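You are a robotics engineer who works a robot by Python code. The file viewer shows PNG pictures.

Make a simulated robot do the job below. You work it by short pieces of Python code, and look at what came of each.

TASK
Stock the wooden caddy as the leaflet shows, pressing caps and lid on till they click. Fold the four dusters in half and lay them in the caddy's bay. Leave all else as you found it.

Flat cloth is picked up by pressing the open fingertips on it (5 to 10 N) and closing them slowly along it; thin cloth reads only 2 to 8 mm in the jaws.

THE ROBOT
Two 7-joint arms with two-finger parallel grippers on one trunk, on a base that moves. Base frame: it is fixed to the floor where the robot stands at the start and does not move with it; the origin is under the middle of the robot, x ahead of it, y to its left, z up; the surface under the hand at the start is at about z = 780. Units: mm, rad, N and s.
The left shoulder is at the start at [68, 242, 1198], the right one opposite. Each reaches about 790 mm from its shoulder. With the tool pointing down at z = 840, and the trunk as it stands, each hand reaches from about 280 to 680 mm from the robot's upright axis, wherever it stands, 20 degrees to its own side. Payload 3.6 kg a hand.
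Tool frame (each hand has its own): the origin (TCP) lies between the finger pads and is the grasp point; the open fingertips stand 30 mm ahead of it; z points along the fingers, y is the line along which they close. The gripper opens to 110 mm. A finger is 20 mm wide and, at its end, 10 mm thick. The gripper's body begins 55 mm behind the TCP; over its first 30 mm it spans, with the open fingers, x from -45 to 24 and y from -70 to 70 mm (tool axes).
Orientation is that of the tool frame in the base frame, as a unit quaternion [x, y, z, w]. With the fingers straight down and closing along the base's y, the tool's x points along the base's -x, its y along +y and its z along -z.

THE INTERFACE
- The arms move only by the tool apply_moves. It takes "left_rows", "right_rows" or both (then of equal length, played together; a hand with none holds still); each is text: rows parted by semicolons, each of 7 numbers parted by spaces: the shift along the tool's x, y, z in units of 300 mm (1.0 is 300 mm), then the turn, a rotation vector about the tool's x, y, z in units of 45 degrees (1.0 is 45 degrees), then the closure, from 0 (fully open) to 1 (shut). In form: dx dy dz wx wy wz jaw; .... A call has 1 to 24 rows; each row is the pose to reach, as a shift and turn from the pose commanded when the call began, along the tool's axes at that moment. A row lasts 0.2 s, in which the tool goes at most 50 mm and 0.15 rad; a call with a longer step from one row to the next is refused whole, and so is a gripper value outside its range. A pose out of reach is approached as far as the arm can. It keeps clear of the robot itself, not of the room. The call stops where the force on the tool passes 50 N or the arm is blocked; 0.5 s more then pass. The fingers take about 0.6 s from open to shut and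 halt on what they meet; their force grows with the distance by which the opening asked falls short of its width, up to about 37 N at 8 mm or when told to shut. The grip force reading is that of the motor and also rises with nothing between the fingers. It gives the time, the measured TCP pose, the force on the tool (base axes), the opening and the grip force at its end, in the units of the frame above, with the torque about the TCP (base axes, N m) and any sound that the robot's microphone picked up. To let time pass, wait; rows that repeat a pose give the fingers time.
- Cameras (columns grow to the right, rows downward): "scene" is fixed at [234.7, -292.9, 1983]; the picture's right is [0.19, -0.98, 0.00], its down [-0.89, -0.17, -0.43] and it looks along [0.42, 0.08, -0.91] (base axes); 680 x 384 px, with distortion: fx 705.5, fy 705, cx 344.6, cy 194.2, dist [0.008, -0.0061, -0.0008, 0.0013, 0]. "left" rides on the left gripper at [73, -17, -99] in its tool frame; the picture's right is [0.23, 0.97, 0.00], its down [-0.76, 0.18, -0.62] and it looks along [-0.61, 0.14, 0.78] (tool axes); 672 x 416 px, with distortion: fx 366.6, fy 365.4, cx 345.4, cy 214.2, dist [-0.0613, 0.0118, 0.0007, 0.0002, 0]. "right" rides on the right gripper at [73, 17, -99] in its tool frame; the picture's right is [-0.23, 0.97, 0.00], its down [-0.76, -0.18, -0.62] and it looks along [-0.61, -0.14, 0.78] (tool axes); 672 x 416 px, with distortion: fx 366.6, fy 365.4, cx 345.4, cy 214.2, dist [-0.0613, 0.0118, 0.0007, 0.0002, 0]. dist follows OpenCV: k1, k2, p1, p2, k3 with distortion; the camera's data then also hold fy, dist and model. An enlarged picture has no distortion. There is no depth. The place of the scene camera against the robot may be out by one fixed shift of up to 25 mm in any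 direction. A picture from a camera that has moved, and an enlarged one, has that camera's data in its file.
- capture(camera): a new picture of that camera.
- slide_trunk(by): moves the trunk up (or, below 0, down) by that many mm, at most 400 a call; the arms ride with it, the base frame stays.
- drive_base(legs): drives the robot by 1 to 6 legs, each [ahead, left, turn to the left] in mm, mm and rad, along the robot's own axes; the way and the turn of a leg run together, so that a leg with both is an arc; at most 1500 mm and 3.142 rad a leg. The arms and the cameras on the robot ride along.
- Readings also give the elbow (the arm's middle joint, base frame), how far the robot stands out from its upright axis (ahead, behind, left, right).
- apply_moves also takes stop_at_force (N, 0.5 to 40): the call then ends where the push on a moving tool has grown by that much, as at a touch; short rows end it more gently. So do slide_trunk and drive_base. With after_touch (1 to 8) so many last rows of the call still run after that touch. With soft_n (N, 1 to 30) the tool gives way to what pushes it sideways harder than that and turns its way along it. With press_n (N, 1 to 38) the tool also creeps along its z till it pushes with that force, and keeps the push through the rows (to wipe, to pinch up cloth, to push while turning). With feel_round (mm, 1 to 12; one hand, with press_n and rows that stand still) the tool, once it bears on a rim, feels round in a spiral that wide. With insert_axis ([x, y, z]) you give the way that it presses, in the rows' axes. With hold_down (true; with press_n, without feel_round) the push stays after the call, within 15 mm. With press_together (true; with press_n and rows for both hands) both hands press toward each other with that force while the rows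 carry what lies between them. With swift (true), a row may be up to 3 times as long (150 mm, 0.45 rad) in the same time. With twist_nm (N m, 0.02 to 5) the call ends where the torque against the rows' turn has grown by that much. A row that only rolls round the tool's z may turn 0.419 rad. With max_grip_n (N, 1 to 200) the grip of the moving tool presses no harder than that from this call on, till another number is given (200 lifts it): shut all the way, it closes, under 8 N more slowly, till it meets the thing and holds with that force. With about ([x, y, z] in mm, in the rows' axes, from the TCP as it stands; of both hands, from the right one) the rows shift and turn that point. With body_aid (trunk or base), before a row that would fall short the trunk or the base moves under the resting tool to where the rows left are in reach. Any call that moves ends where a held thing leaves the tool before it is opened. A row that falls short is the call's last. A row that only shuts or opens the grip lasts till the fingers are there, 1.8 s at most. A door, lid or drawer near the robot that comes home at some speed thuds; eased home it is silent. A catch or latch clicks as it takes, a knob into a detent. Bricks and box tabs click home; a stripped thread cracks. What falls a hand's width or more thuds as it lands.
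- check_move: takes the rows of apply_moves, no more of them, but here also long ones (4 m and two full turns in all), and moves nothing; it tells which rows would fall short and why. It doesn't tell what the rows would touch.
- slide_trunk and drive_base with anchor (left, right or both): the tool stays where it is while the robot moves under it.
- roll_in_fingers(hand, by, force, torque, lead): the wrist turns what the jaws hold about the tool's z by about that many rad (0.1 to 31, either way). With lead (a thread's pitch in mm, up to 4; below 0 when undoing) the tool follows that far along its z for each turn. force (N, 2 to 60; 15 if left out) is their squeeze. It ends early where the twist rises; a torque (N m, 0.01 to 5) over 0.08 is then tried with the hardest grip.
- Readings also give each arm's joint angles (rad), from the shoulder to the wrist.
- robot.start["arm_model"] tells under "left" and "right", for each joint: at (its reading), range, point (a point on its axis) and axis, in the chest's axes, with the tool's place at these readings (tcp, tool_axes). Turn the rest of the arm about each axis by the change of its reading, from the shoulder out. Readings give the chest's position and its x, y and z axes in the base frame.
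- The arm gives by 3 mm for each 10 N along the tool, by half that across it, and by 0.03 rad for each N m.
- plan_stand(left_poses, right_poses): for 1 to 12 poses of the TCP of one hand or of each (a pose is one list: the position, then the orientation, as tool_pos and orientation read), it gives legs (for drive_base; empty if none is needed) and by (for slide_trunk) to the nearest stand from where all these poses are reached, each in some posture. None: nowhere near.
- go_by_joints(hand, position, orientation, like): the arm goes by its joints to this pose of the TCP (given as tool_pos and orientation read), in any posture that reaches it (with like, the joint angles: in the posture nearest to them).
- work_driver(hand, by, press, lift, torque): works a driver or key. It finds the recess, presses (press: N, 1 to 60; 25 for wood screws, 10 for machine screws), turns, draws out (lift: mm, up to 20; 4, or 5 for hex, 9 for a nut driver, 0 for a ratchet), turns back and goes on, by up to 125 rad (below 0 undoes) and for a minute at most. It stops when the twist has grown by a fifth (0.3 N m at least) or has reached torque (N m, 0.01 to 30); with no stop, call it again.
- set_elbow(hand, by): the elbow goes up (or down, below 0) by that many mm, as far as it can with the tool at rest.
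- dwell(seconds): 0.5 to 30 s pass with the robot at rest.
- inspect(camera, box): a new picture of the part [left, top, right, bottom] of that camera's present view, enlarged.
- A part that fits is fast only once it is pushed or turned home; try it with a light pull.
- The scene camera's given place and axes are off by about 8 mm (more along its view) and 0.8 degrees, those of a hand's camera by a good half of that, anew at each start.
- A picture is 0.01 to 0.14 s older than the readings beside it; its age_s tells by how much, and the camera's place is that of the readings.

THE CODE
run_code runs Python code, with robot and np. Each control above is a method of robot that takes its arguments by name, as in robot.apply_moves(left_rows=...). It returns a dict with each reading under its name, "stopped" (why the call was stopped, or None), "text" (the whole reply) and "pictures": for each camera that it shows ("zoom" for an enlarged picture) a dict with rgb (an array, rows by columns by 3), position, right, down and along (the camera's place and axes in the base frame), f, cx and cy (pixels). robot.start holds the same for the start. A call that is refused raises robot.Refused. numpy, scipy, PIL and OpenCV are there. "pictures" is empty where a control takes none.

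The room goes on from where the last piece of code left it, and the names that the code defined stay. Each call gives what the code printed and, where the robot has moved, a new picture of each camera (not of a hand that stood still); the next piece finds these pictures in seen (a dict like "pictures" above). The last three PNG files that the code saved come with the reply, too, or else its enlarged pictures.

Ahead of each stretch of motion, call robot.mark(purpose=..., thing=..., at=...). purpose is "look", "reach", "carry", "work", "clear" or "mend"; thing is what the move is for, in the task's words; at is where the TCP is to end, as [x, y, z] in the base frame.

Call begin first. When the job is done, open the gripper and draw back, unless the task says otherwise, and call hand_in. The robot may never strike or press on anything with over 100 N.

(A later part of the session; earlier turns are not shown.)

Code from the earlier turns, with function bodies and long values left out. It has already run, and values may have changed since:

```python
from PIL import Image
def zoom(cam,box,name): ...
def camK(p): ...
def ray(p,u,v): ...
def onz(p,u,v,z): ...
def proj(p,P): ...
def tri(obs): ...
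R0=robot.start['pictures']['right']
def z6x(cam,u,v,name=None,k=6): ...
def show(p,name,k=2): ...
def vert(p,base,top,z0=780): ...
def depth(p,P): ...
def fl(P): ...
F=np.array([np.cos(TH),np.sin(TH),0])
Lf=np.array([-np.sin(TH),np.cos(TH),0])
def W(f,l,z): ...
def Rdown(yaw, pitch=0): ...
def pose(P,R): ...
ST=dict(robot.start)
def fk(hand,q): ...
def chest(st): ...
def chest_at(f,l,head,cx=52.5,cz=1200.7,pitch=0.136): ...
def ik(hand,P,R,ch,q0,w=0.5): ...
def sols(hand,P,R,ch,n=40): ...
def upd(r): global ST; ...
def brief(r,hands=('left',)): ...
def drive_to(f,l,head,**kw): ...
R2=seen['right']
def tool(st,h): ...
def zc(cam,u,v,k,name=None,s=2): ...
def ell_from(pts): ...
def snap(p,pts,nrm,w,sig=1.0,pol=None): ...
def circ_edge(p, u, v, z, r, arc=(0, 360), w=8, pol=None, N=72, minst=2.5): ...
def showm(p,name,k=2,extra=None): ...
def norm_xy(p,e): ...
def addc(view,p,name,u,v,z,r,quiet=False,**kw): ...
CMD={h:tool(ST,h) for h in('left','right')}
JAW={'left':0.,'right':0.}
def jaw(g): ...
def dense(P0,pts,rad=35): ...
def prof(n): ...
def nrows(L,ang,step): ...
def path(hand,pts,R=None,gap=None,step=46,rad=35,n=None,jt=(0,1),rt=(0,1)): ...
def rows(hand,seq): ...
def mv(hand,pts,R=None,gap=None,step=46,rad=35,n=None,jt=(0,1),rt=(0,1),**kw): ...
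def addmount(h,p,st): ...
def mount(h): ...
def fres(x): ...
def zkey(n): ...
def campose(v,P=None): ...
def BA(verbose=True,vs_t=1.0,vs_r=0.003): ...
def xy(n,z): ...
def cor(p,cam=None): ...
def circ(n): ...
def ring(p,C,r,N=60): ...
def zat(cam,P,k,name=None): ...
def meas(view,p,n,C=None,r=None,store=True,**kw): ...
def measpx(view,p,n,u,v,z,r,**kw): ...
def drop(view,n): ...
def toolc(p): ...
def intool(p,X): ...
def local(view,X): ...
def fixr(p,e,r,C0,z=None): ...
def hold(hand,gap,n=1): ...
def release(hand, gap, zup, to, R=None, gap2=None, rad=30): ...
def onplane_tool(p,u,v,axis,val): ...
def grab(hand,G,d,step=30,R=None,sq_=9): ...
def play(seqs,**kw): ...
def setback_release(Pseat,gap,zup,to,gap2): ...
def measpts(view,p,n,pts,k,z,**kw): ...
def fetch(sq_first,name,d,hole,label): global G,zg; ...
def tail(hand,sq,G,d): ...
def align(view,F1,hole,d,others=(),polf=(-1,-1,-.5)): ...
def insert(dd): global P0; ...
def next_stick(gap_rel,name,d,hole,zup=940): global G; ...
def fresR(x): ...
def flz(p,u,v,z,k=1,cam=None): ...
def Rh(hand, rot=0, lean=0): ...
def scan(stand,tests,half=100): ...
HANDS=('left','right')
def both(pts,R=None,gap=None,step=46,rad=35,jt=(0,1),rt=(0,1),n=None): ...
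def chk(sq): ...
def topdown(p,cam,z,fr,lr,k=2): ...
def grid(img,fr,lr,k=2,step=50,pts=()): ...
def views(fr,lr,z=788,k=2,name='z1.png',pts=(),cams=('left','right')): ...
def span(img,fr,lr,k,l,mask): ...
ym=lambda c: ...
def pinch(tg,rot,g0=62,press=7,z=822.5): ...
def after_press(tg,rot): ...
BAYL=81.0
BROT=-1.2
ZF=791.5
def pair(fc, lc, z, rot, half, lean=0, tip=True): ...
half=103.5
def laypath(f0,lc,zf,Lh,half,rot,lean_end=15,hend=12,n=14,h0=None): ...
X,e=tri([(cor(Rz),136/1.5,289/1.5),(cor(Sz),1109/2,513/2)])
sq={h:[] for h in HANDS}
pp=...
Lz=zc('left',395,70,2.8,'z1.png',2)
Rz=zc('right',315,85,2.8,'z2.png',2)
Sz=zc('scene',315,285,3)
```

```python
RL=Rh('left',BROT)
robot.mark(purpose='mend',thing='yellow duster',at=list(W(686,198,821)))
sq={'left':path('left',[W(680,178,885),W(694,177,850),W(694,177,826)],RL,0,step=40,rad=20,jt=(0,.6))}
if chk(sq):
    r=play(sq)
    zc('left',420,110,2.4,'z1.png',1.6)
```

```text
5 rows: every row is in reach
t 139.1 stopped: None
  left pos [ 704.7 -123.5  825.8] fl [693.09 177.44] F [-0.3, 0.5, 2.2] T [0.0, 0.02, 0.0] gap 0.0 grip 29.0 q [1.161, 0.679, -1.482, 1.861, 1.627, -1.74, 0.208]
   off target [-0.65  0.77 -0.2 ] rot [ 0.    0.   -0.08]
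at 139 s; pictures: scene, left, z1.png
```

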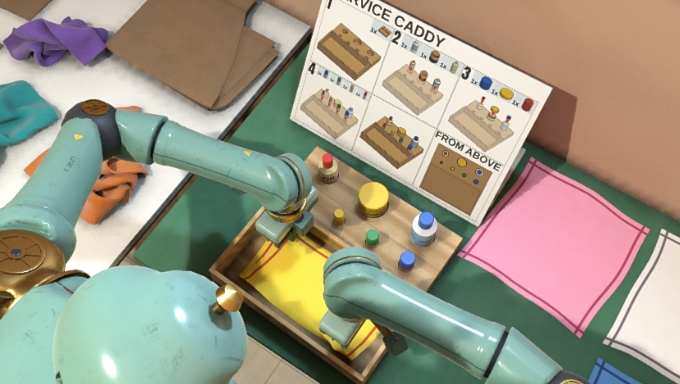

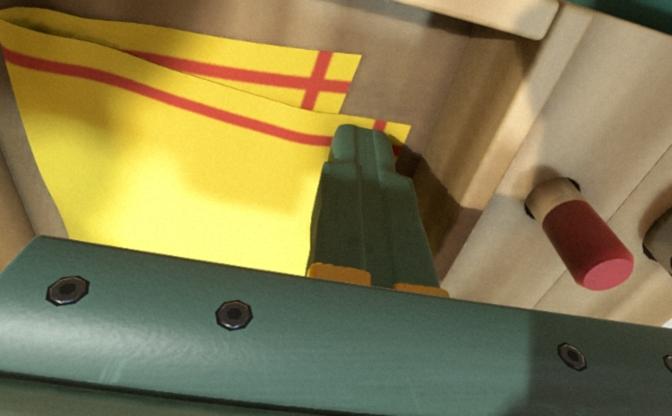

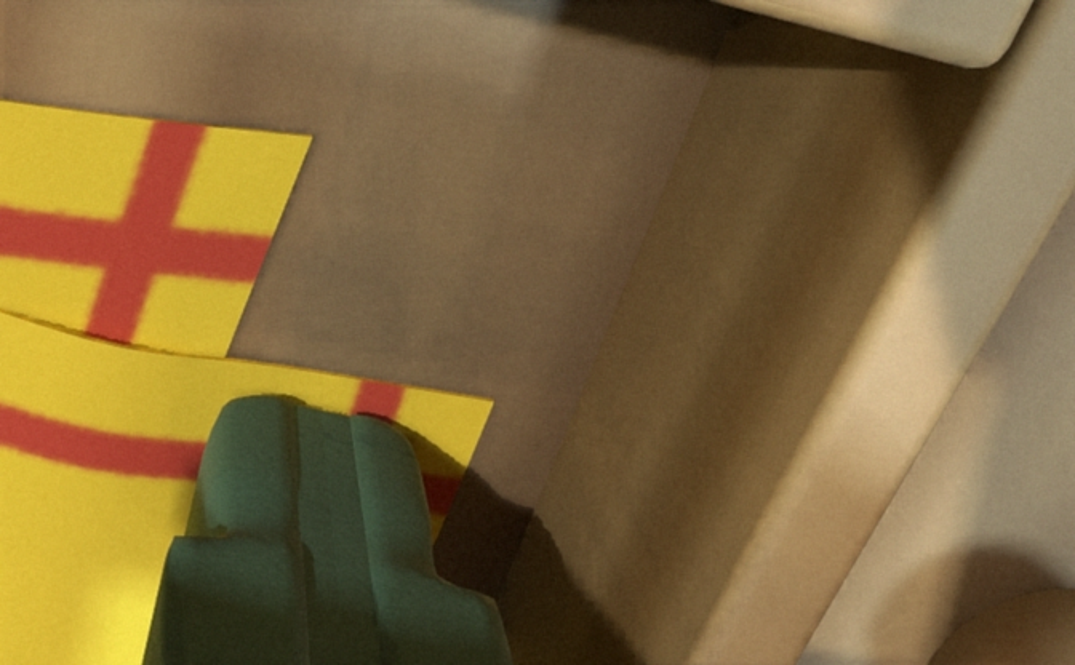

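```python
P=CMD['left'][0]
sq={'left':path('left',[P+W(-2,10,0),P+W(-9,20,0)],step=6,rad=4)}
r=play(sq,press_n=2.5)
Lz=zc('left',330,100,1.6,'z1.png',1.8)
```

```text
t 140.4 stopped: None
  left pos [ 704.6 -102.4  825.8] fl [684.31 196.63] F [0.5, -0.6, 3.0] T [-0.02, 0.01, 0.0] gap 0.0 grip 28.8 q [1.145, 0.747, -1.48, 1.916, 1.609, -1.724, 0.192]
   off target [-0.78 -0.06 -0.2 ] rot [-0.19 -0.12 -0.08]
at 140 s; pictures: scene, left, z1.png
```

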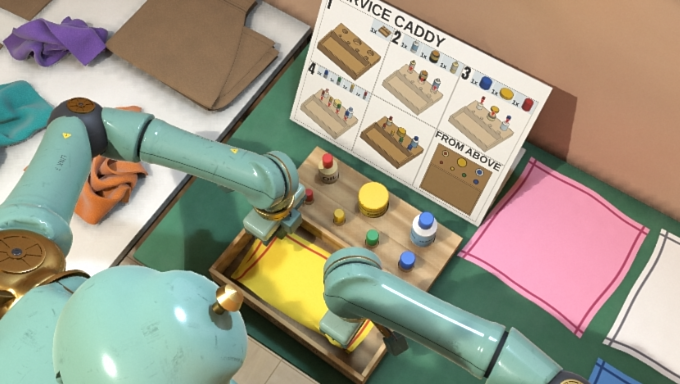

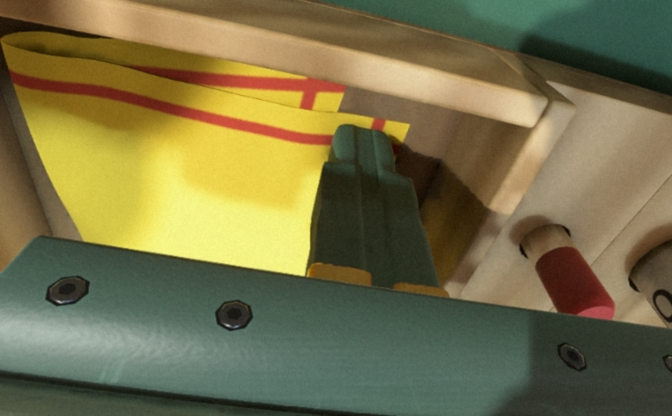

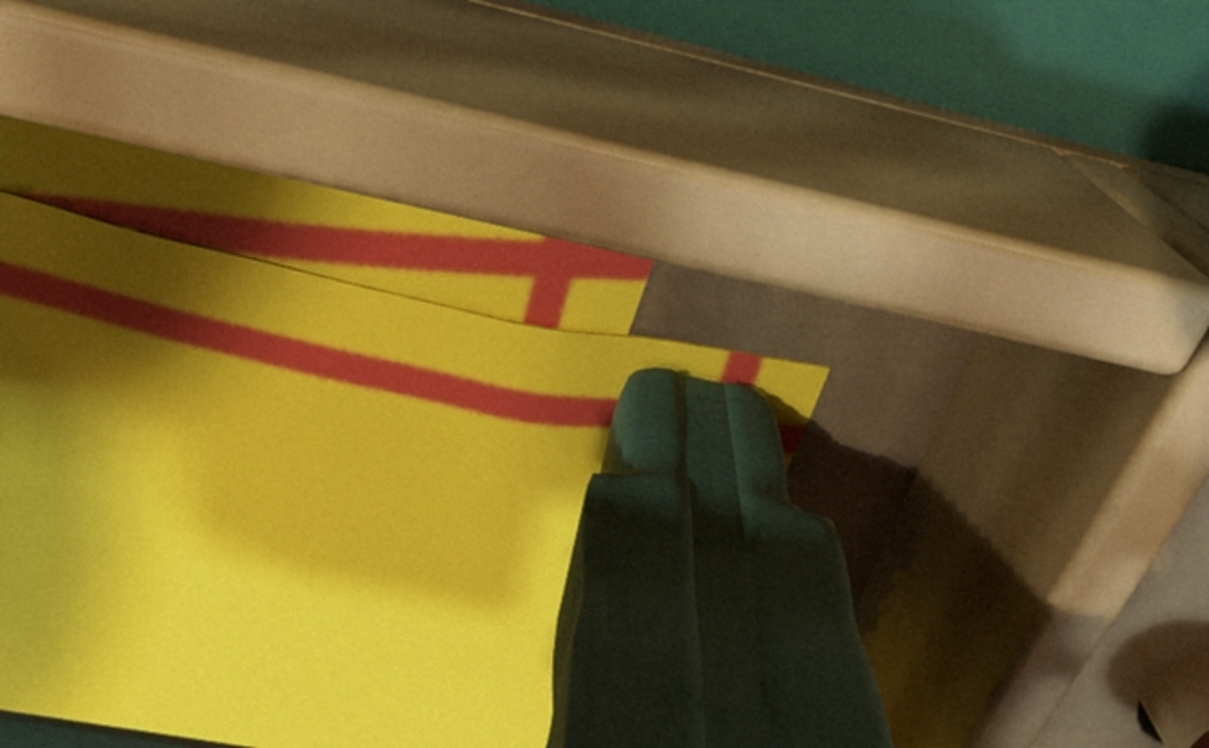

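```python
print('lower cross',flz(Lz,552,258,795,1.8),'lower edge',flz(Lz,640,300,795,1.8),'upper corner',flz(Lz,829,367,796,1.8),'wall top inner',flz(Lz,700,272,837,1.8),flz(Lz,100,140,837,1.8))
print('fold end',flz(seen['left'],2,38,802,1,'left'),'stripe',flz(Lz,250,225,795,1.8))
zc('scene',270,255,5,'z1.png',2)
Rn=robot.capture(camera='right')['pictures']['right'];Rn['cam']='right'
Image.fromarray(grid(topdown(Rn,'right',793,(530,740),(-90,250),3),(530,740),(-90,250),3)).save('z2.png')
```

```text
lower cross [663.2 217.3] lower edge [674.8 214.3] upper corner [700.8 210.8] wall top inner [675.8 233.7] [629.  234.4]
fold end [567.7 217.2] stripe [627.1 214. ]
at 140 s; pictures: z1.png, z2.png
```

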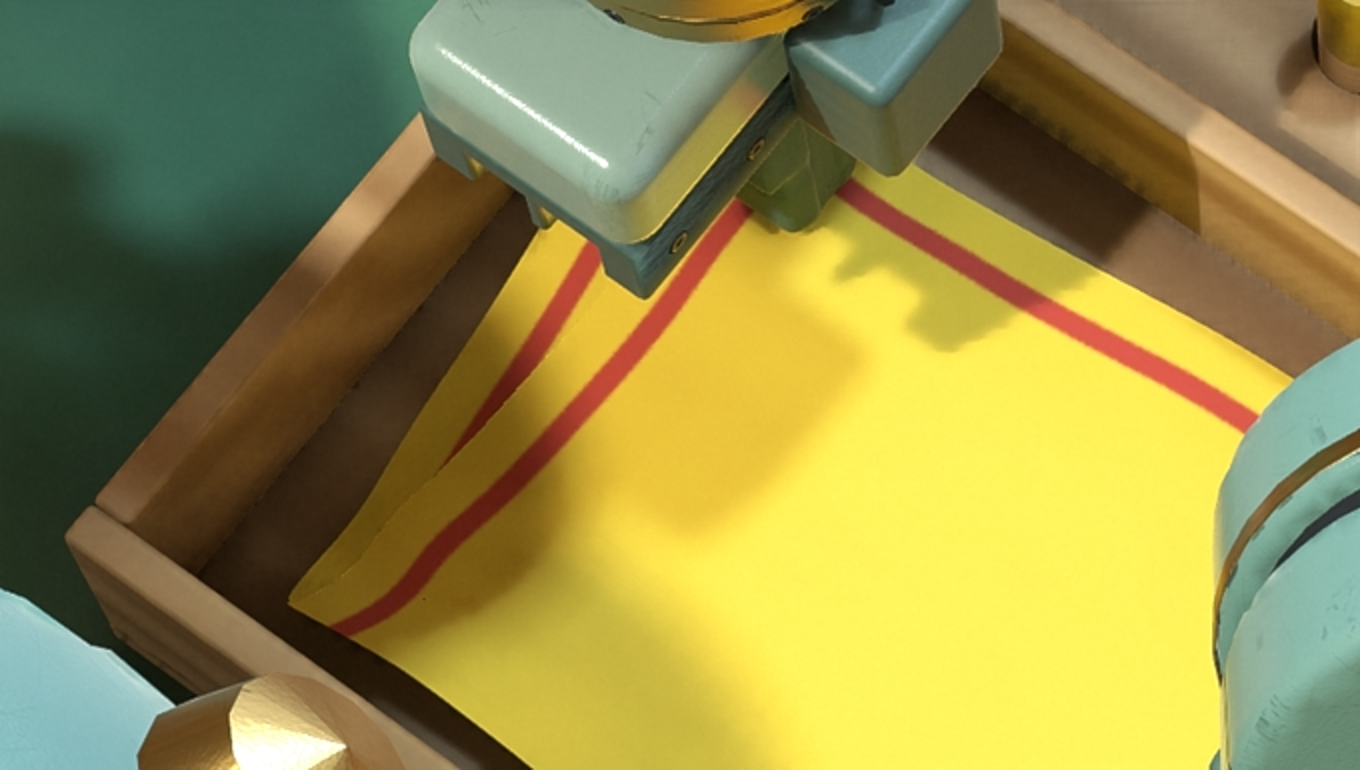

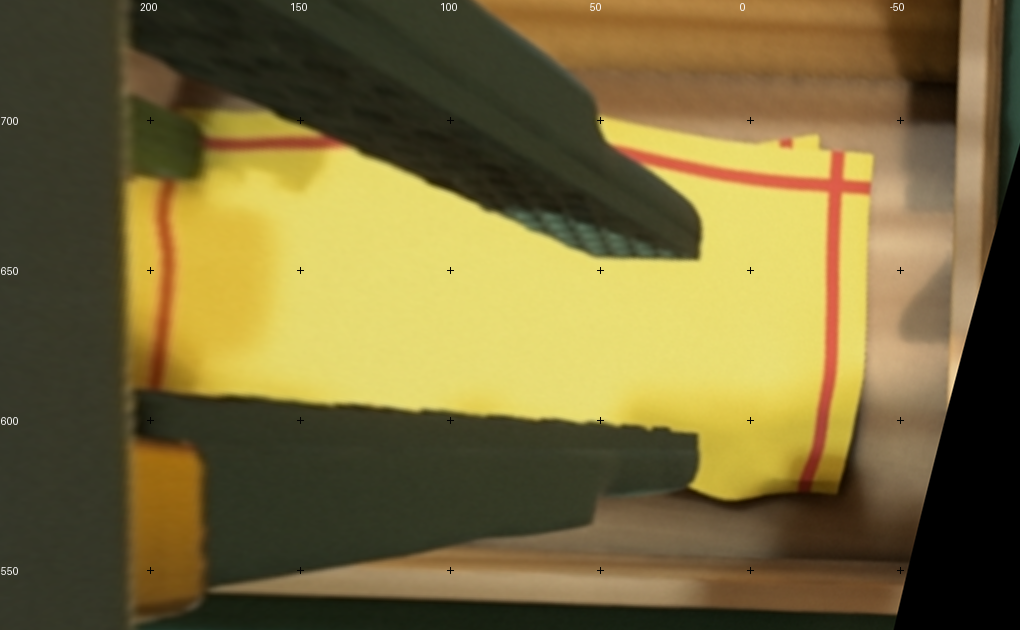

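```python
CMD['left']=(np.r_[sq['left'][-1][0][:2],825.3],RL)
pts={'left':[W(685,197,880),W(665,130,925)],'right':[W(640,-200,925),W(682,-408,880)]}
sq=both(pts,{'left':RL,'right':Rh('right',-3)},62,rad=30,jt=(.3,.9))
for P,R,j in sq['right'][-1:]:
    q,e,el=ik('right',P,R,chest(ST),ST['right_joint angles']);print(q,e,fl(el),el[2])
if chk(sq):
    robot.mark(purpose='reach',thing='blue duster',at=list(W(682,-408,815)))
    r=play(sq);print(fl(ST['right_elbow']),ST['stands out'])
    zc('scene',315,285,3,'z1.png',2)
```

```text
[ 1.36  1.22 -1.53  1.67  1.87 -1.54 -0.67] 0.0028944881603867323 [ 416.54 -488.95] 1152.4714010632626
11 rows: every row is in reach
t 143.2 stopped: None
  left pos [ 658.9 -153.8  924.9] fl [663.81 130.97] F [0.1, 0.2, 0.1] T [-0.03, 0.05, 0.0] gap 60.1 grip 0.1 q [1.41, 0.602, -1.52, 2.051, 1.916, -1.92, 0.541]
  right pos [ 453.1 -652.3  879.2] fl [ 681.39 -408.05] F [0.1, 0.2, 0.1] T [-0.03, 0.02, 0.0] gap 60.8 grip 0.1 q [1.281, 1.218, -1.443, 1.676, 1.857, -1.562, -0.667]
   off target [-0.68  1.37 -0.1 ] rot [-0.04 -0.16 -0.23]
   off target [-0.58  0.21 -0.8 ] rot [ 0.02 -0.26  0.23]
[ 412.72 -488.32] [510.0, 330.0, 450.0, 590.0]
at 143 s; pictures: scene, right, left, z1.png
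```

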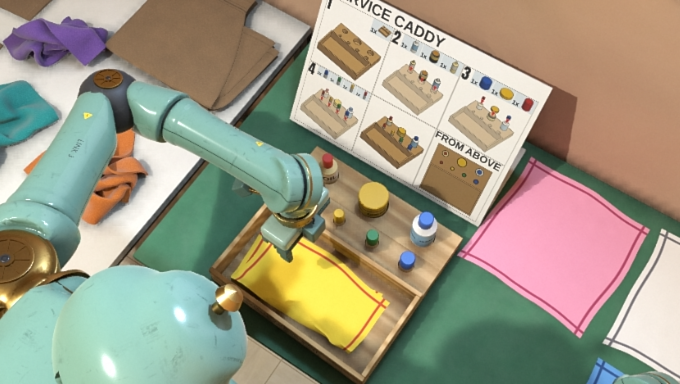

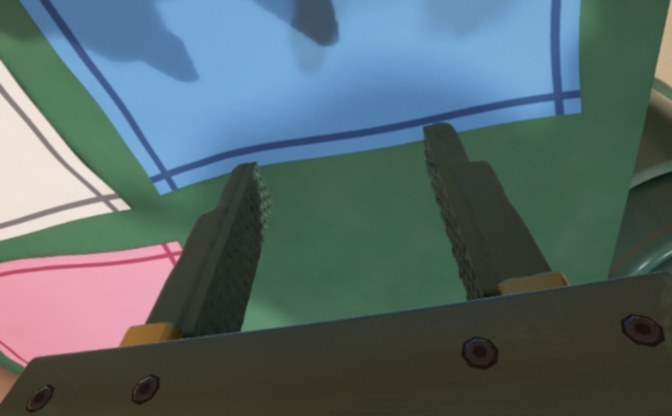

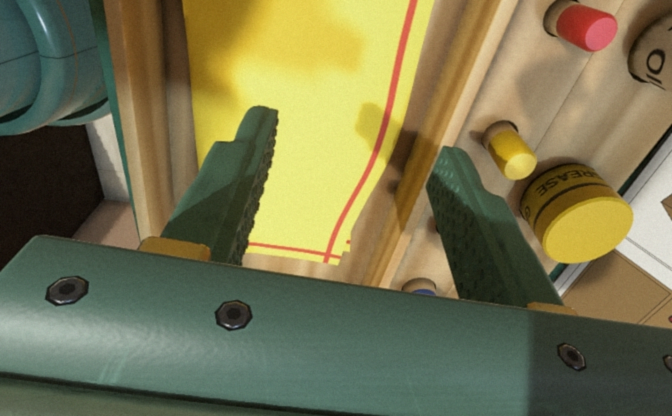

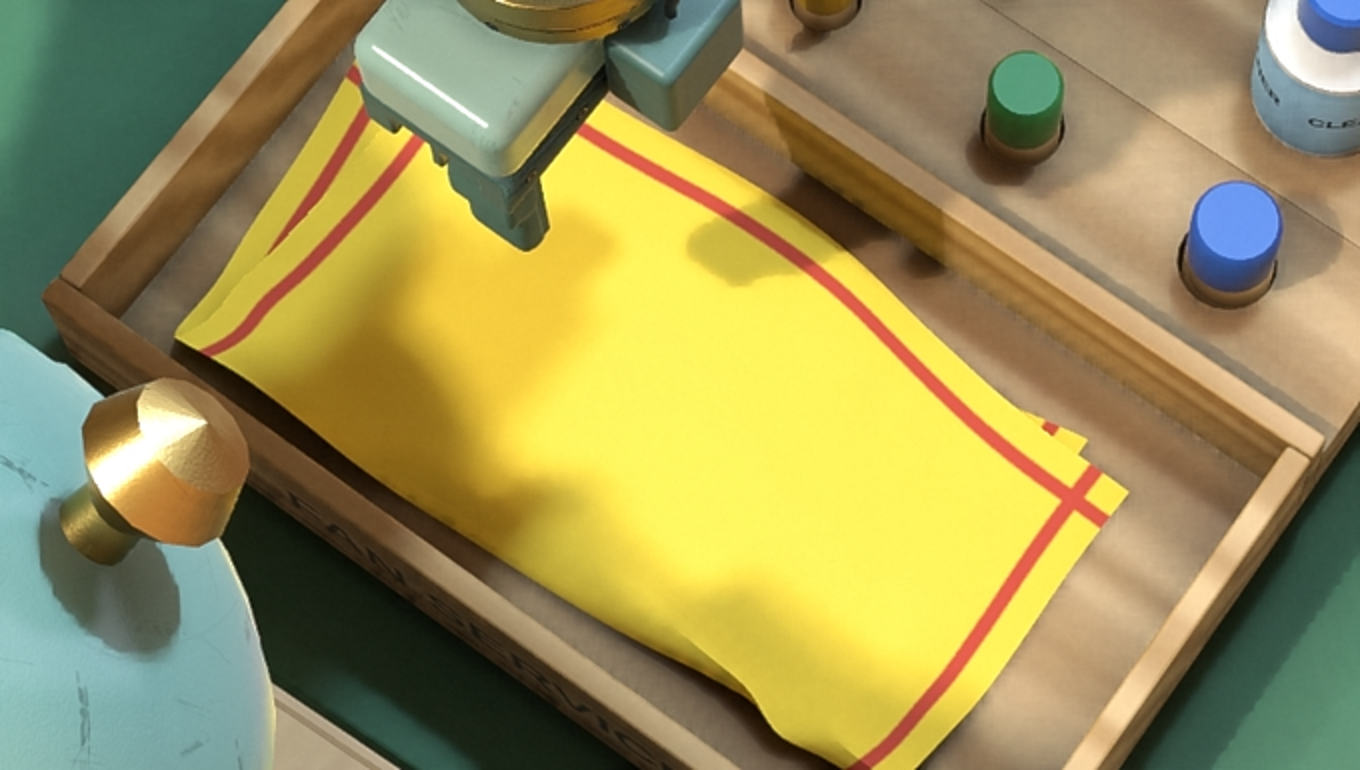

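```python
addmount('right',seen['right'],ST)
Rb=seen['right'];Rb['cam']='right'
fr,lr=(500,940),(-520,-280)
im=topdown(Rb,'right',785,fr,lr,2);im2=topdown(Rn,'right',785,fr,lr,2)
Image.fromarray(grid(im,fr,lr,2,pts=[fl(ST['right_tool_pos'])])).save('z1.png')
print([flz(Rb,u,v,785) for u,v in ((160,195),(581,113),(581,0),(22,0))],'edge',[flz(Rb,u,v,784) for u,v in ((660,0),(610,275))],'white',flz(Rb,131,210,785),'pink',flz(Rb,178,241,785))
print([flz(R0,u,v,785,1,'right') for u,v in ((30,20),(95,275),(0,19))],[flz(R2,u,v,785,1,'right') for u,v in ((134,78),(88,0),(393,0))])
```

```text
[array([ 810.6, -381.4]), array([ 558.6, -367.5]), array([ 564.1, -426. ]), array([ 810.1, -497.4])] edge [array([ 526.9, -416.7]), array([ 518.2, -216.4])] white [ 836.6 -376.2] pink [ 821.5 -342.9]
[array([ 559. , -358.7]), array([ 810.5, -372.6]), array([ 561.5, -378.3])] [array([ 807.8, -379.7]), array([ 804.5, -441.2]), array([ 588.1, -368.7])]
at 143 s; pictures: z1.png
```

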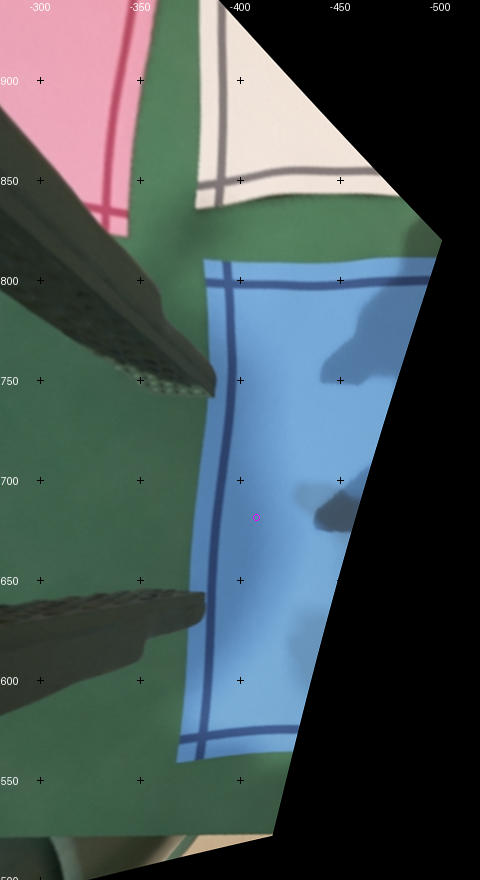

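```python
RR=Rh('right',-3)
r=mv('right',[W(684.5,-408,816.5)],RR,90,step=35,quiet=True);brief(r,('right',))
robot.mark(purpose='carry',thing='blue duster',at=list(W(672,-138,814)))
P=CMD['right'][0]
sq={'right':hold('right',90,2)+path('right',[W(677,-385,P[2]),W(671,-300,P[2]),W(671,-138,P[2])],Rh('right',-2),step=27,rad=20)}
if chk(sq): r=play(sq,press_n=4)
```

```text
t 144.1 stopped: None
  right pos [ 455.7 -653.   815.4] fl [ 684.05 -407.62] F [-0.1, -0.1, 0.1] T [0.02, -0.01, 0.0] gap 90.0 grip 0.1 q [1.161, 1.133, -1.457, 1.548, 1.738, -1.4, -0.744]
14 rows: every row is in reach
t 147.3 stopped: None
  right pos [ 554.8 -402.2  810.9] fl [ 671.16 -138.26] F [-1.6, -2.3, 3.6] T [0.01, 0.05, 0.0] gap 90.0 grip 0.1 q [1.199, 0.649, -1.573, 1.812, 1.593, -1.651, 0.103]
   off target [ 0.04 -0.3  -5.6 ] rot [-0.22  0.13 -0.36]
at 147 s; pictures: scene, right
```

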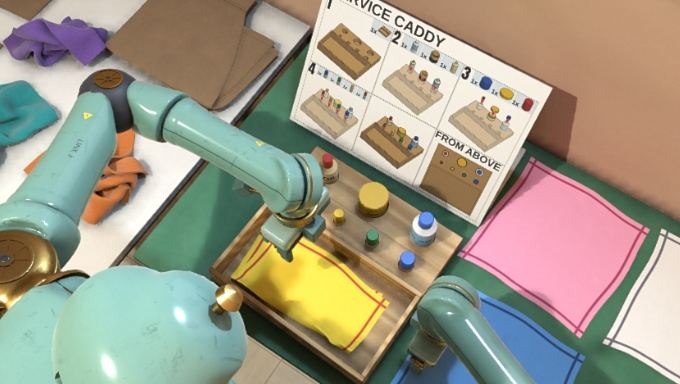

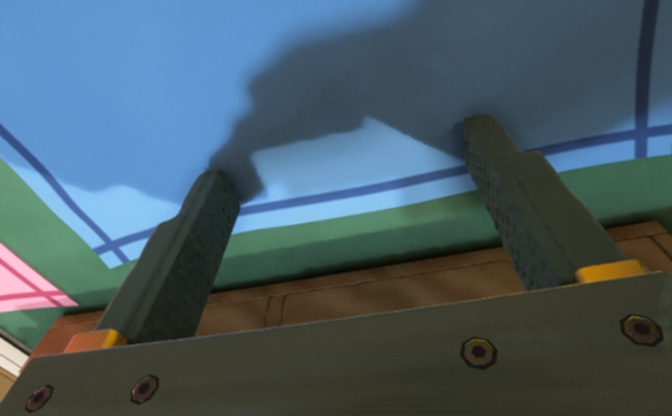

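```python
CMD['right']=(np.r_[sq['right'][-1][0][:2],ST['right_tool_pos'][2]-1.1],Rh('right',-2))
pts={'left':[W(668,-60,920),W(671,-130,880)],'right':[W(671,-138,860),W(674,-338,877)]}
sq=both(pts,{h:Rh(h,0) for h in HANDS},70,rad=30,jt=(.3,.9))
print(np.array([np.linalg.norm((a[0]-b[0])[:2]) for a,b in zip(sq['left'],sq['right'])]))
if chk(sq):
    robot.mark(purpose='reach',thing='blue duster',at=list(W(671,-130,815)))
    r=play(sq)
```

```text
[252.86 226.24 218.23 213.45 208.77 206.99 207.69 208.02]
8 rows: every row is in reach
t 149.4 stopped: None
  left pos [ 556.6 -393.7  880.2] fl [ 669.3  -129.77] F [0.0, 0.6, -0.1] T [-0.08, 0.02, 0.0] gap 70.2 grip 0.0 q [1.346, -0.271, -1.553, 1.108, 1.796, -1.84, 0.471]
  right pos [ 474.6 -585.2  877.2] fl [ 673.37 -338.05] F [0.1, -0.1, -0.1] T [0.01, 0.02, 0.01] gap 69.8 grip 0.0 q [1.253, 1.15, -1.428, 1.838, 1.805, -1.62, -0.459]
   off target [-1.45  0.91  0.2 ] rot [ 0.23  0.28 -0.04]
   off target [-0.59  0.21  0.2 ] rot [ 0.12 -0.19 -0.1 ]
at 149 s; pictures: scene, right, left
```

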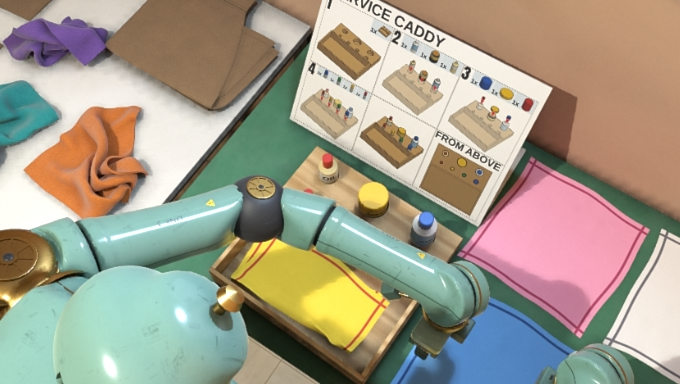

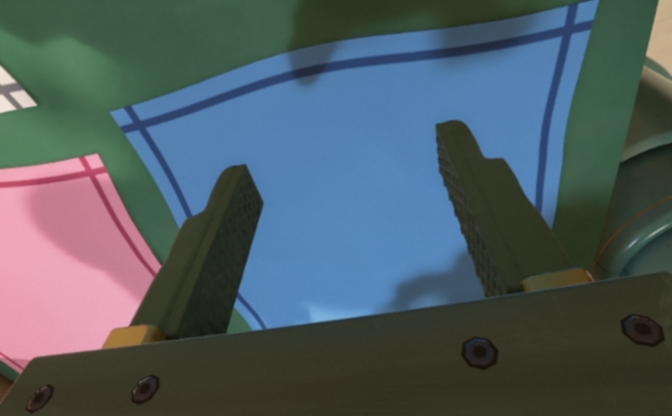

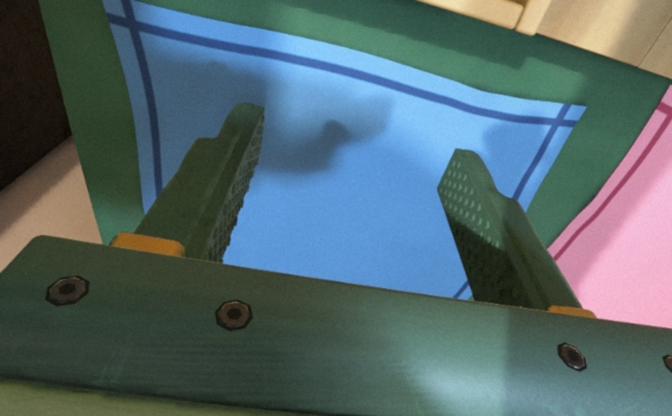

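```python
ZC={'left':787.5,'right':784.0}
MASK={'blue':lambda c:(c[:,2]>85)&(c[:,2]-c[:,0]>25)&(c[:,2]-c[:,1]>8),
      'pink':lambda c:(c[:,0]>120)&(c[:,0]-c[:,1]>30)&(c[:,2]-c[:,1]>3),
      'white':lambda c:(c.min(1)>105)&(abs(c[:,1]-c[:,0])<28)&(abs(c[:,2]-c[:,0])<45)}
def edges(col,ls,fr=(525,812),lr=(-400,-70),name='z1.png',pics=None):
    pics=pics or seen;out={};ims=[]
    for h in HANDS:
        im=topdown(pics[h],h,ZC[h],fr,lr,2);ims.append(grid(im,fr,lr,pts=[fl(ST[x+'_tool_pos']) for x in HANDS]))
        for l in ls[h]:
            s_=span(im,fr,lr,2,l,MASK[col])
            if s_: print(h,l,'near %.1f far %.1f mid %.1f len %.1f'%(s_[0],s_[1],np.mean(s_),s_[1]-s_[0]));out[h,l]=s_
    Image.fromarray(np.hstack(ims)).save(name);return out
E0=edges('blue',{'left':(-115,-130,-145,-160),'right':(-352,-338,-322,-305)})
```

```text
left -115 near 547.0 far 794.5 mid 670.8 len 247.5
left -130 near 550.0 far 794.5 mid 672.2 len 244.5
left -145 near 552.5 far 796.0 mid 674.2 len 243.5
left -160 near 554.0 far 796.5 mid 675.2 len 242.5
right -352 near 551.0 far 797.5 mid 674.2 len 246.5
right -338 near 552.5 far 797.5 mid 675.0 len 245.0
right -322 near 554.5 far 797.5 mid 676.0 len 243.0
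right -305 near 556.5 far 799.0 mid 677.8 len 242.5
at 149 s; pictures: z1.png
```

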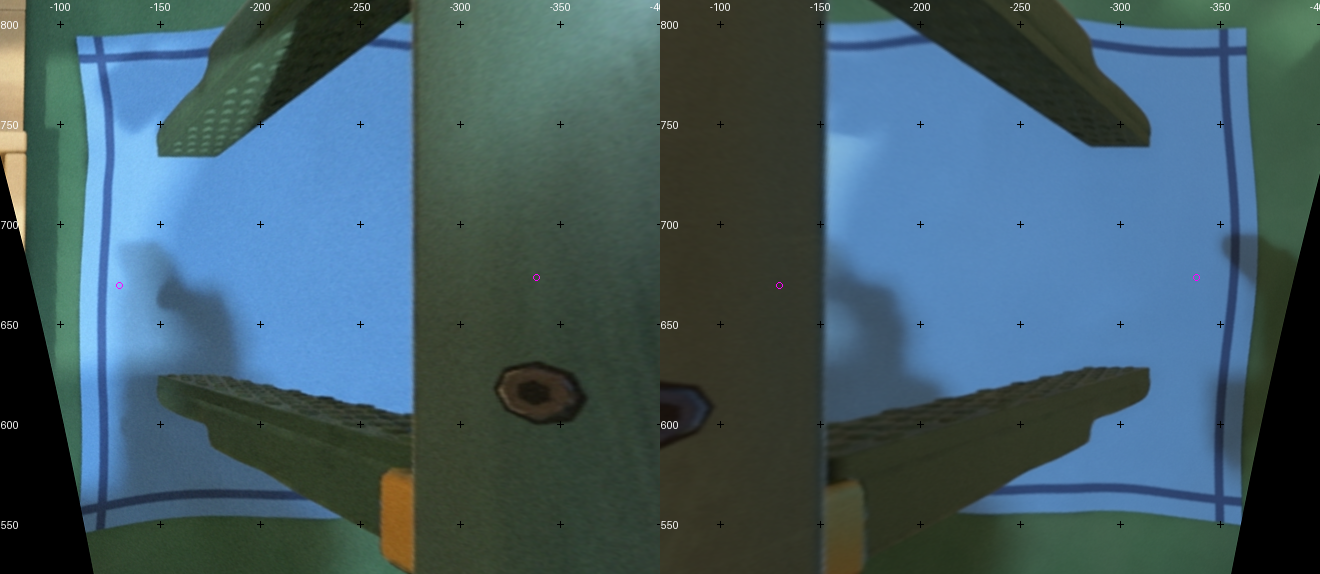

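```python
ZTOUCH={'left':816.5,'right':812.5}
def touch(tg,rot,g0):
    sq=both({h:[np.r_[tg[h][:2],ZTOUCH[h]+2]] for h in HANDS},{h:Rh(h,rot) for h in HANDS},g0,step=35)
    return play(sq,quiet=True)
def close_rows(tg,rot,gaps,press):
    sq={h:[(CMD[h][0],CMD[h][1],jaw(g)) for g in gaps] for h in HANDS}
    r=play(sq,press_n=press,quiet=True)
    for h in HANDS: CMD[h]=(np.r_[tg[h][:2],ST[h+'_tool_pos'][2]-0.3*ST[h+'_force'][2]],Rh(h,rot))
    brief(r,HANDS)
    for h in HANDS:
        T=np.array(r[h+'_wrist_torque']);Fo=np.array(r[h+'_force']);print('  ',h,'torque about l %.3f, f-force %.1f'%(T@Lf,Fo@F))
    return r
tg={'left':W(673.8,-131,0),'right':W(675.5,-342,0)};rot=0.6
robot.mark(purpose='work',thing='blue duster',at=list(W(673,-131,815)))
r=touch(tg,rot,70);brief(r,HANDS)
T0={h:np.array(r[h+'_wrist_torque']) for h in HANDS}
r=close_rows(tg,rot,[70]*4,9)
```

```text
t 150.2 stopped: None
  left pos [ 559.1 -396.   818.6] fl [ 672.53 -130.84] F [0.0, 0.3, 0.4] T [-0.03, 0.03, 0.01] gap 70.2 grip 0.1 q [1.229, -0.316, -1.588, 0.941, 1.644, -1.7, 0.326]
  right pos [ 474.2 -589.4  814.4] fl [ 674.73 -342.04] F [0.0, -0.2, 0.0] T [0.03, 0.0, 0.0] gap 69.8 grip 0.0 q [1.129, 1.084, -1.442, 1.716, 1.662, -1.464, -0.56]
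t 151.2 stopped: None
  left pos [ 559.3 -395.7  814.8] fl [ 672.58 -130.48] F [1.0, 2.9, 11.9] T [0.08, 0.01, 0.03] gap 69.8 grip 0.0 q [1.22, -0.323, -1.59, 0.92, 1.634, -1.688, 0.311]
  right pos [ 474.1 -589.4  812. ] fl [ 674.64 -342.08] F [-0.5, -2.4, 8.2] T [-0.06, 0.09, 0.04] gap 69.8 grip 0.2 q [1.124, 1.077, -1.442, 1.705, 1.653, -1.459, -0.562]
   left torque about l 0.042, f-force -0.3
   right torque about l 0.057, f-force 0.5
at 151 s; pictures: scene, right, left
```

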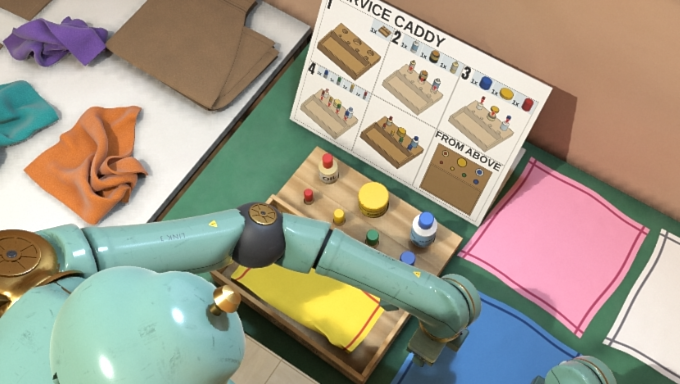

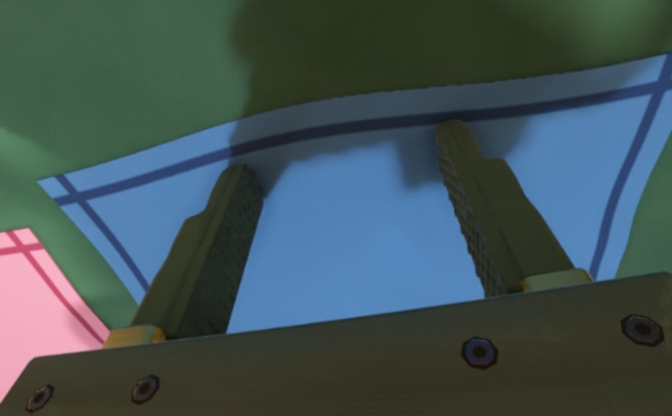

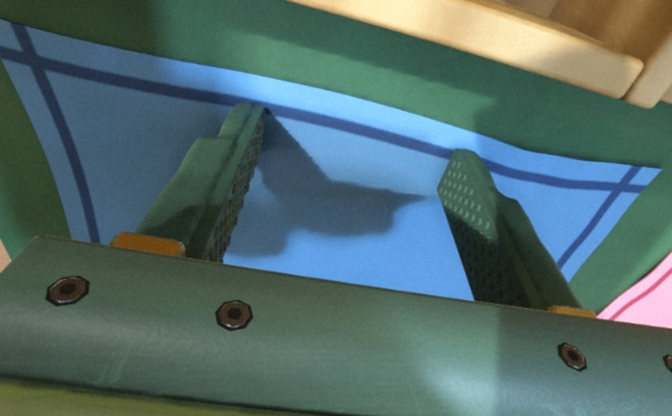

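```python
LS={'left':(-131,-145),'right':(-342,-325)}
E0=edges('blue',LS)
r=close_rows(tg,rot,list(np.linspace(70,40,9)[1:]),9)
def now(): 
    o={}
    for h in HANDS: o[h]=robot.capture(camera=h)['pictures'][h];o[h]['cam']=h
    return o
E1=edges('blue',LS,pics=now())
```

```text
left -131 near 551.0 far 794.0 mid 672.5 len 243.0
left -145 near 553.5 far 795.5 mid 674.5 len 242.0
right -342 near 556.5 far 797.5 mid 677.0 len 241.0
right -325 near 555.0 far 797.5 mid 676.2 len 242.5
t 154.6 stopped: None
  left pos [ 557.4 -395.7  814.5] fl [ 670.85 -131.26] F [-1.9, 2.2, 11.4] T [0.06, 0.1, 0.02] gap 40.0 grip 2.1 q [1.218, -0.323, -1.59, 0.923, 1.632, -1.688, 0.314]
  right pos [ 474.3 -589.2  812. ] fl [ 674.74 -341.82] F [-0.1, 0.0, 6.5] T [-0.01, 0.01, 0.0] gap 39.6 grip 1.3 q [1.122, 1.077, -1.438, 1.702, 1.66, -1.459, -0.567]
   left torque about l 0.116, f-force -2.6
   right torque about l 0.005, f-force -0.1
left -131 near 562.5 far 784.5 mid 673.5 len 222.0
left -145 near 565.0 far 785.0 mid 675.0 len 220.0
right -342 near 567.5 far 785.0 mid 676.2 len 217.5
right -325 near 569.0 far 785.5 mid 677.2 len 216.5
at 155 s; pictures: scene, right, left, z1.png
```

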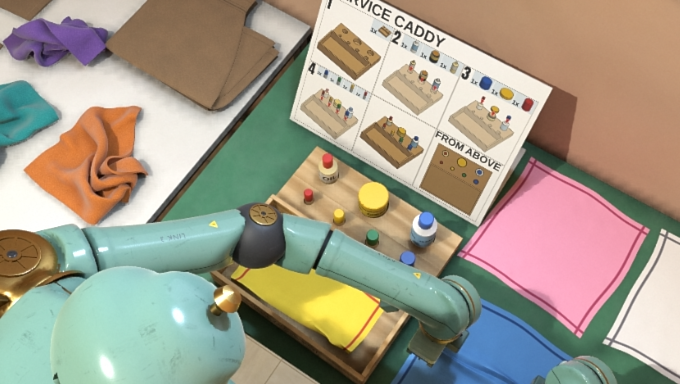

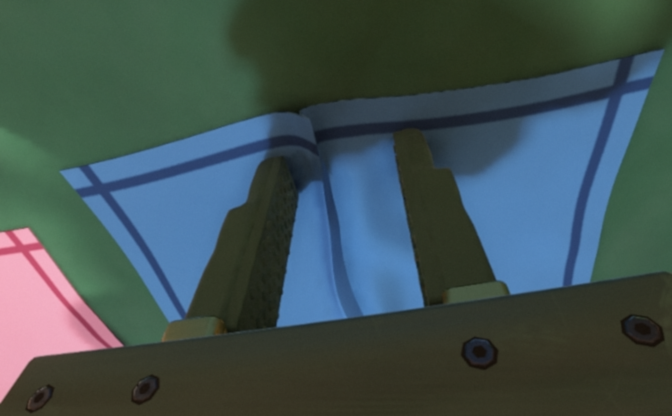

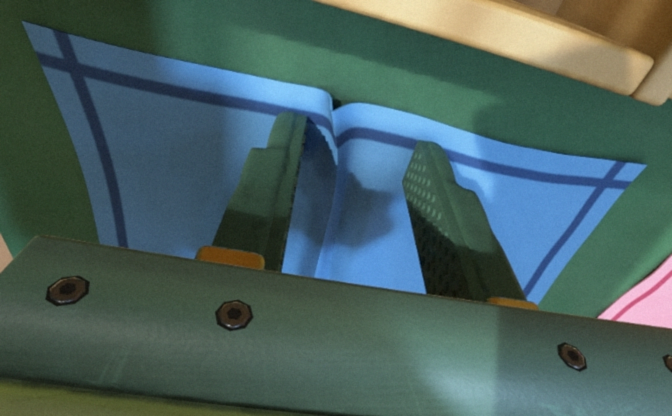

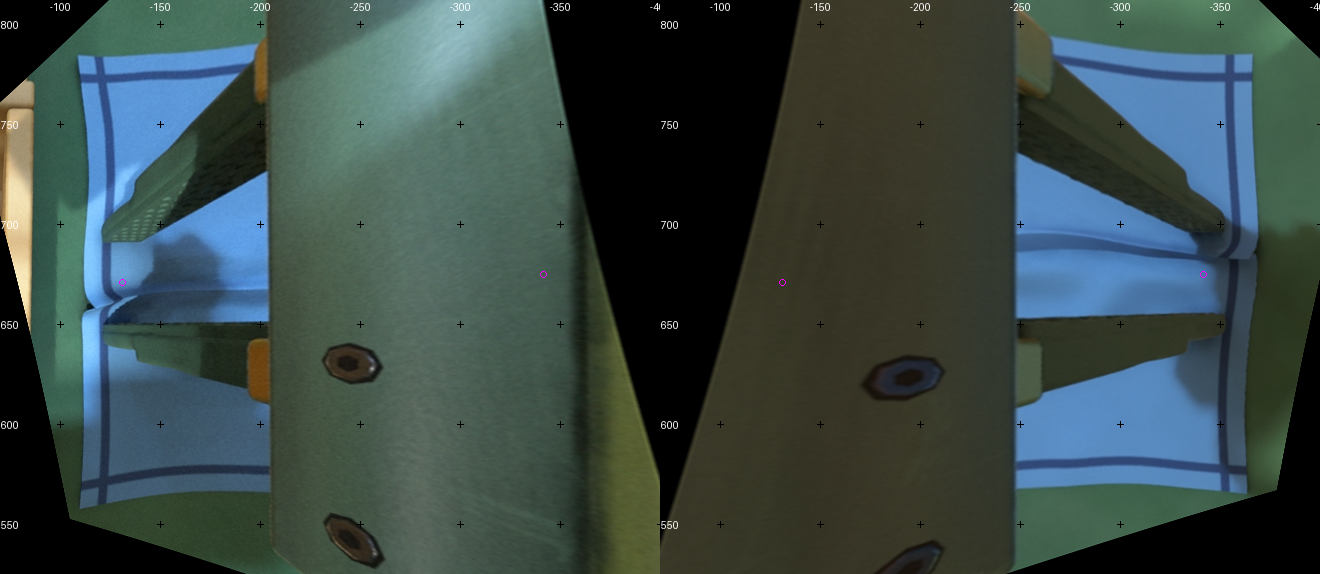

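```python
def close1(h,gaps,press):
    P,R=CMD[h]
    r=play({h:[(P,R,jaw(g)) for g in gaps]},press_n=press,quiet=True)
    CMD[h]=(np.r_[P[:2],ST[h+'_tool_pos'][2]-0.3*ST[h+'_force'][2]],R);brief(r,(h,));return r
robot.mark(purpose='mend',thing='blue duster',at=list(W(676,-131,830)))
r=close1('left',[52,64],6)
r=mv('left',[W(676,-131,832)],gap=64,n=2,quiet=True)
robot.mark(purpose='work',thing='blue duster',at=list(W(675,-342,812)))
r=close1('right',[34,28,22,15,8,0,0],8)
pn=now();E1=edges('blue',LS,pics=pn)
```

```text
t 155.6 stopped: None
  left pos [ 558.6 -396.1  814.9] fl [ 672.11 -131.13] F [1.5, -1.6, 4.7] T [-0.09, 0.03, 0.0] gap 63.4 grip 0.0 q [1.218, -0.319, -1.588, 0.929, 1.63, -1.688, 0.316]
t 158.2 stopped: None
  right pos [ 474.6 -589.1  812. ] fl [ 674.98 -341.6 ] F [0.4, -0.9, 8.0] T [-0.02, 0.04, -0.02] gap 2.5 grip 20.5 q [1.122, 1.079, -1.438, 1.712, 1.649, -1.457, -0.564]
left -131 near 583.5 far 793.5 mid 688.5 len 210.0
left -145 near 557.5 far 792.5 mid 675.0 len 235.0
right -342 near 580.0 far 772.5 mid 676.2 len 192.5
right -325 near 580.0 far 776.0 mid 678.0 len 196.0
at 158 s; pictures: scene, right, left, z1.png
```

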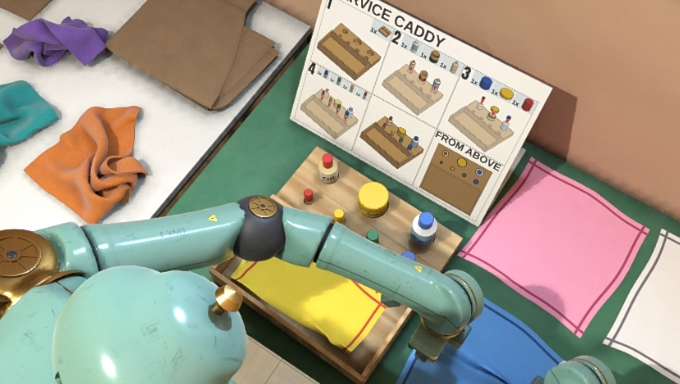

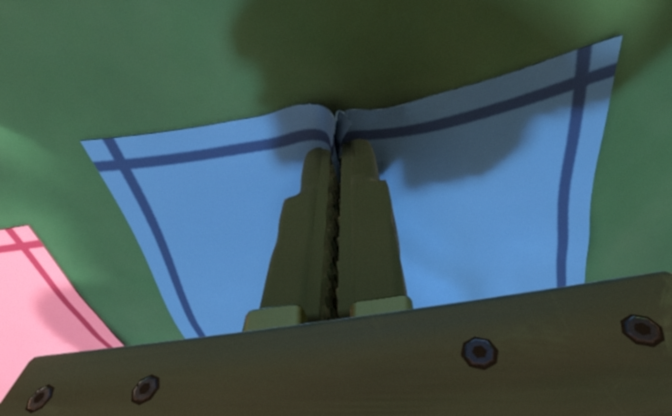

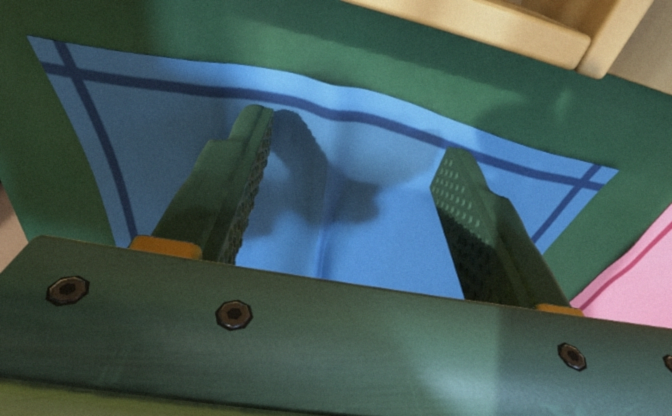

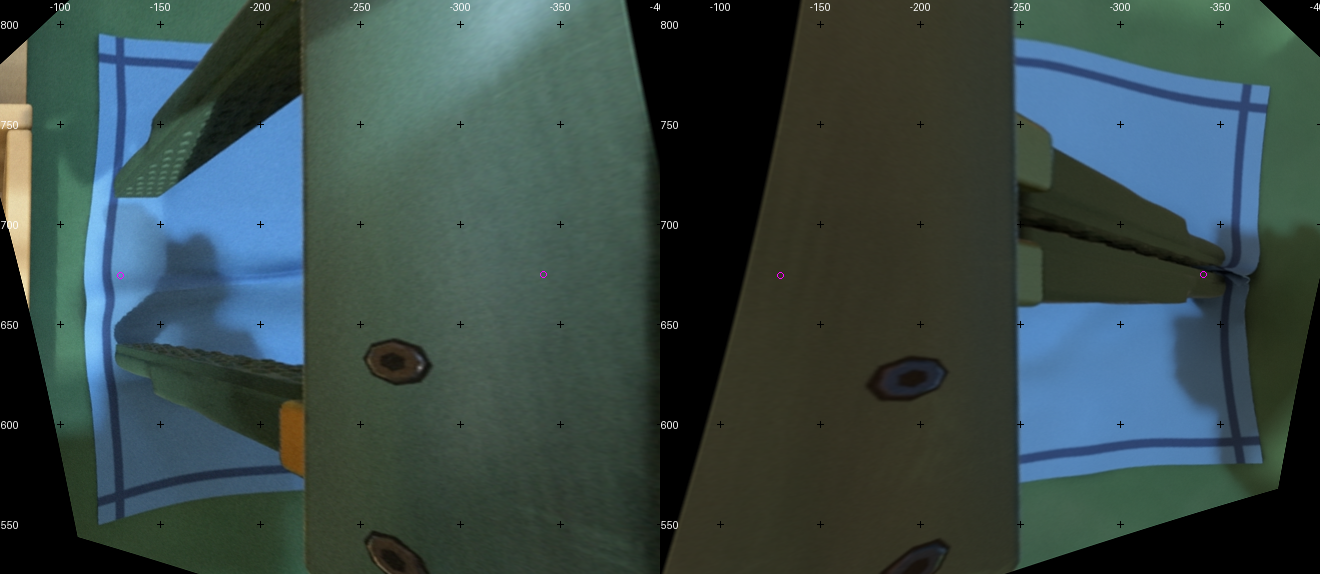

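```python
zc('left',345,180,1.9,'z1.png',2);zc('right',338,135,5,'z2.png',1.3);
```

```text
at 158 s; pictures: z1.png, z2.png
```

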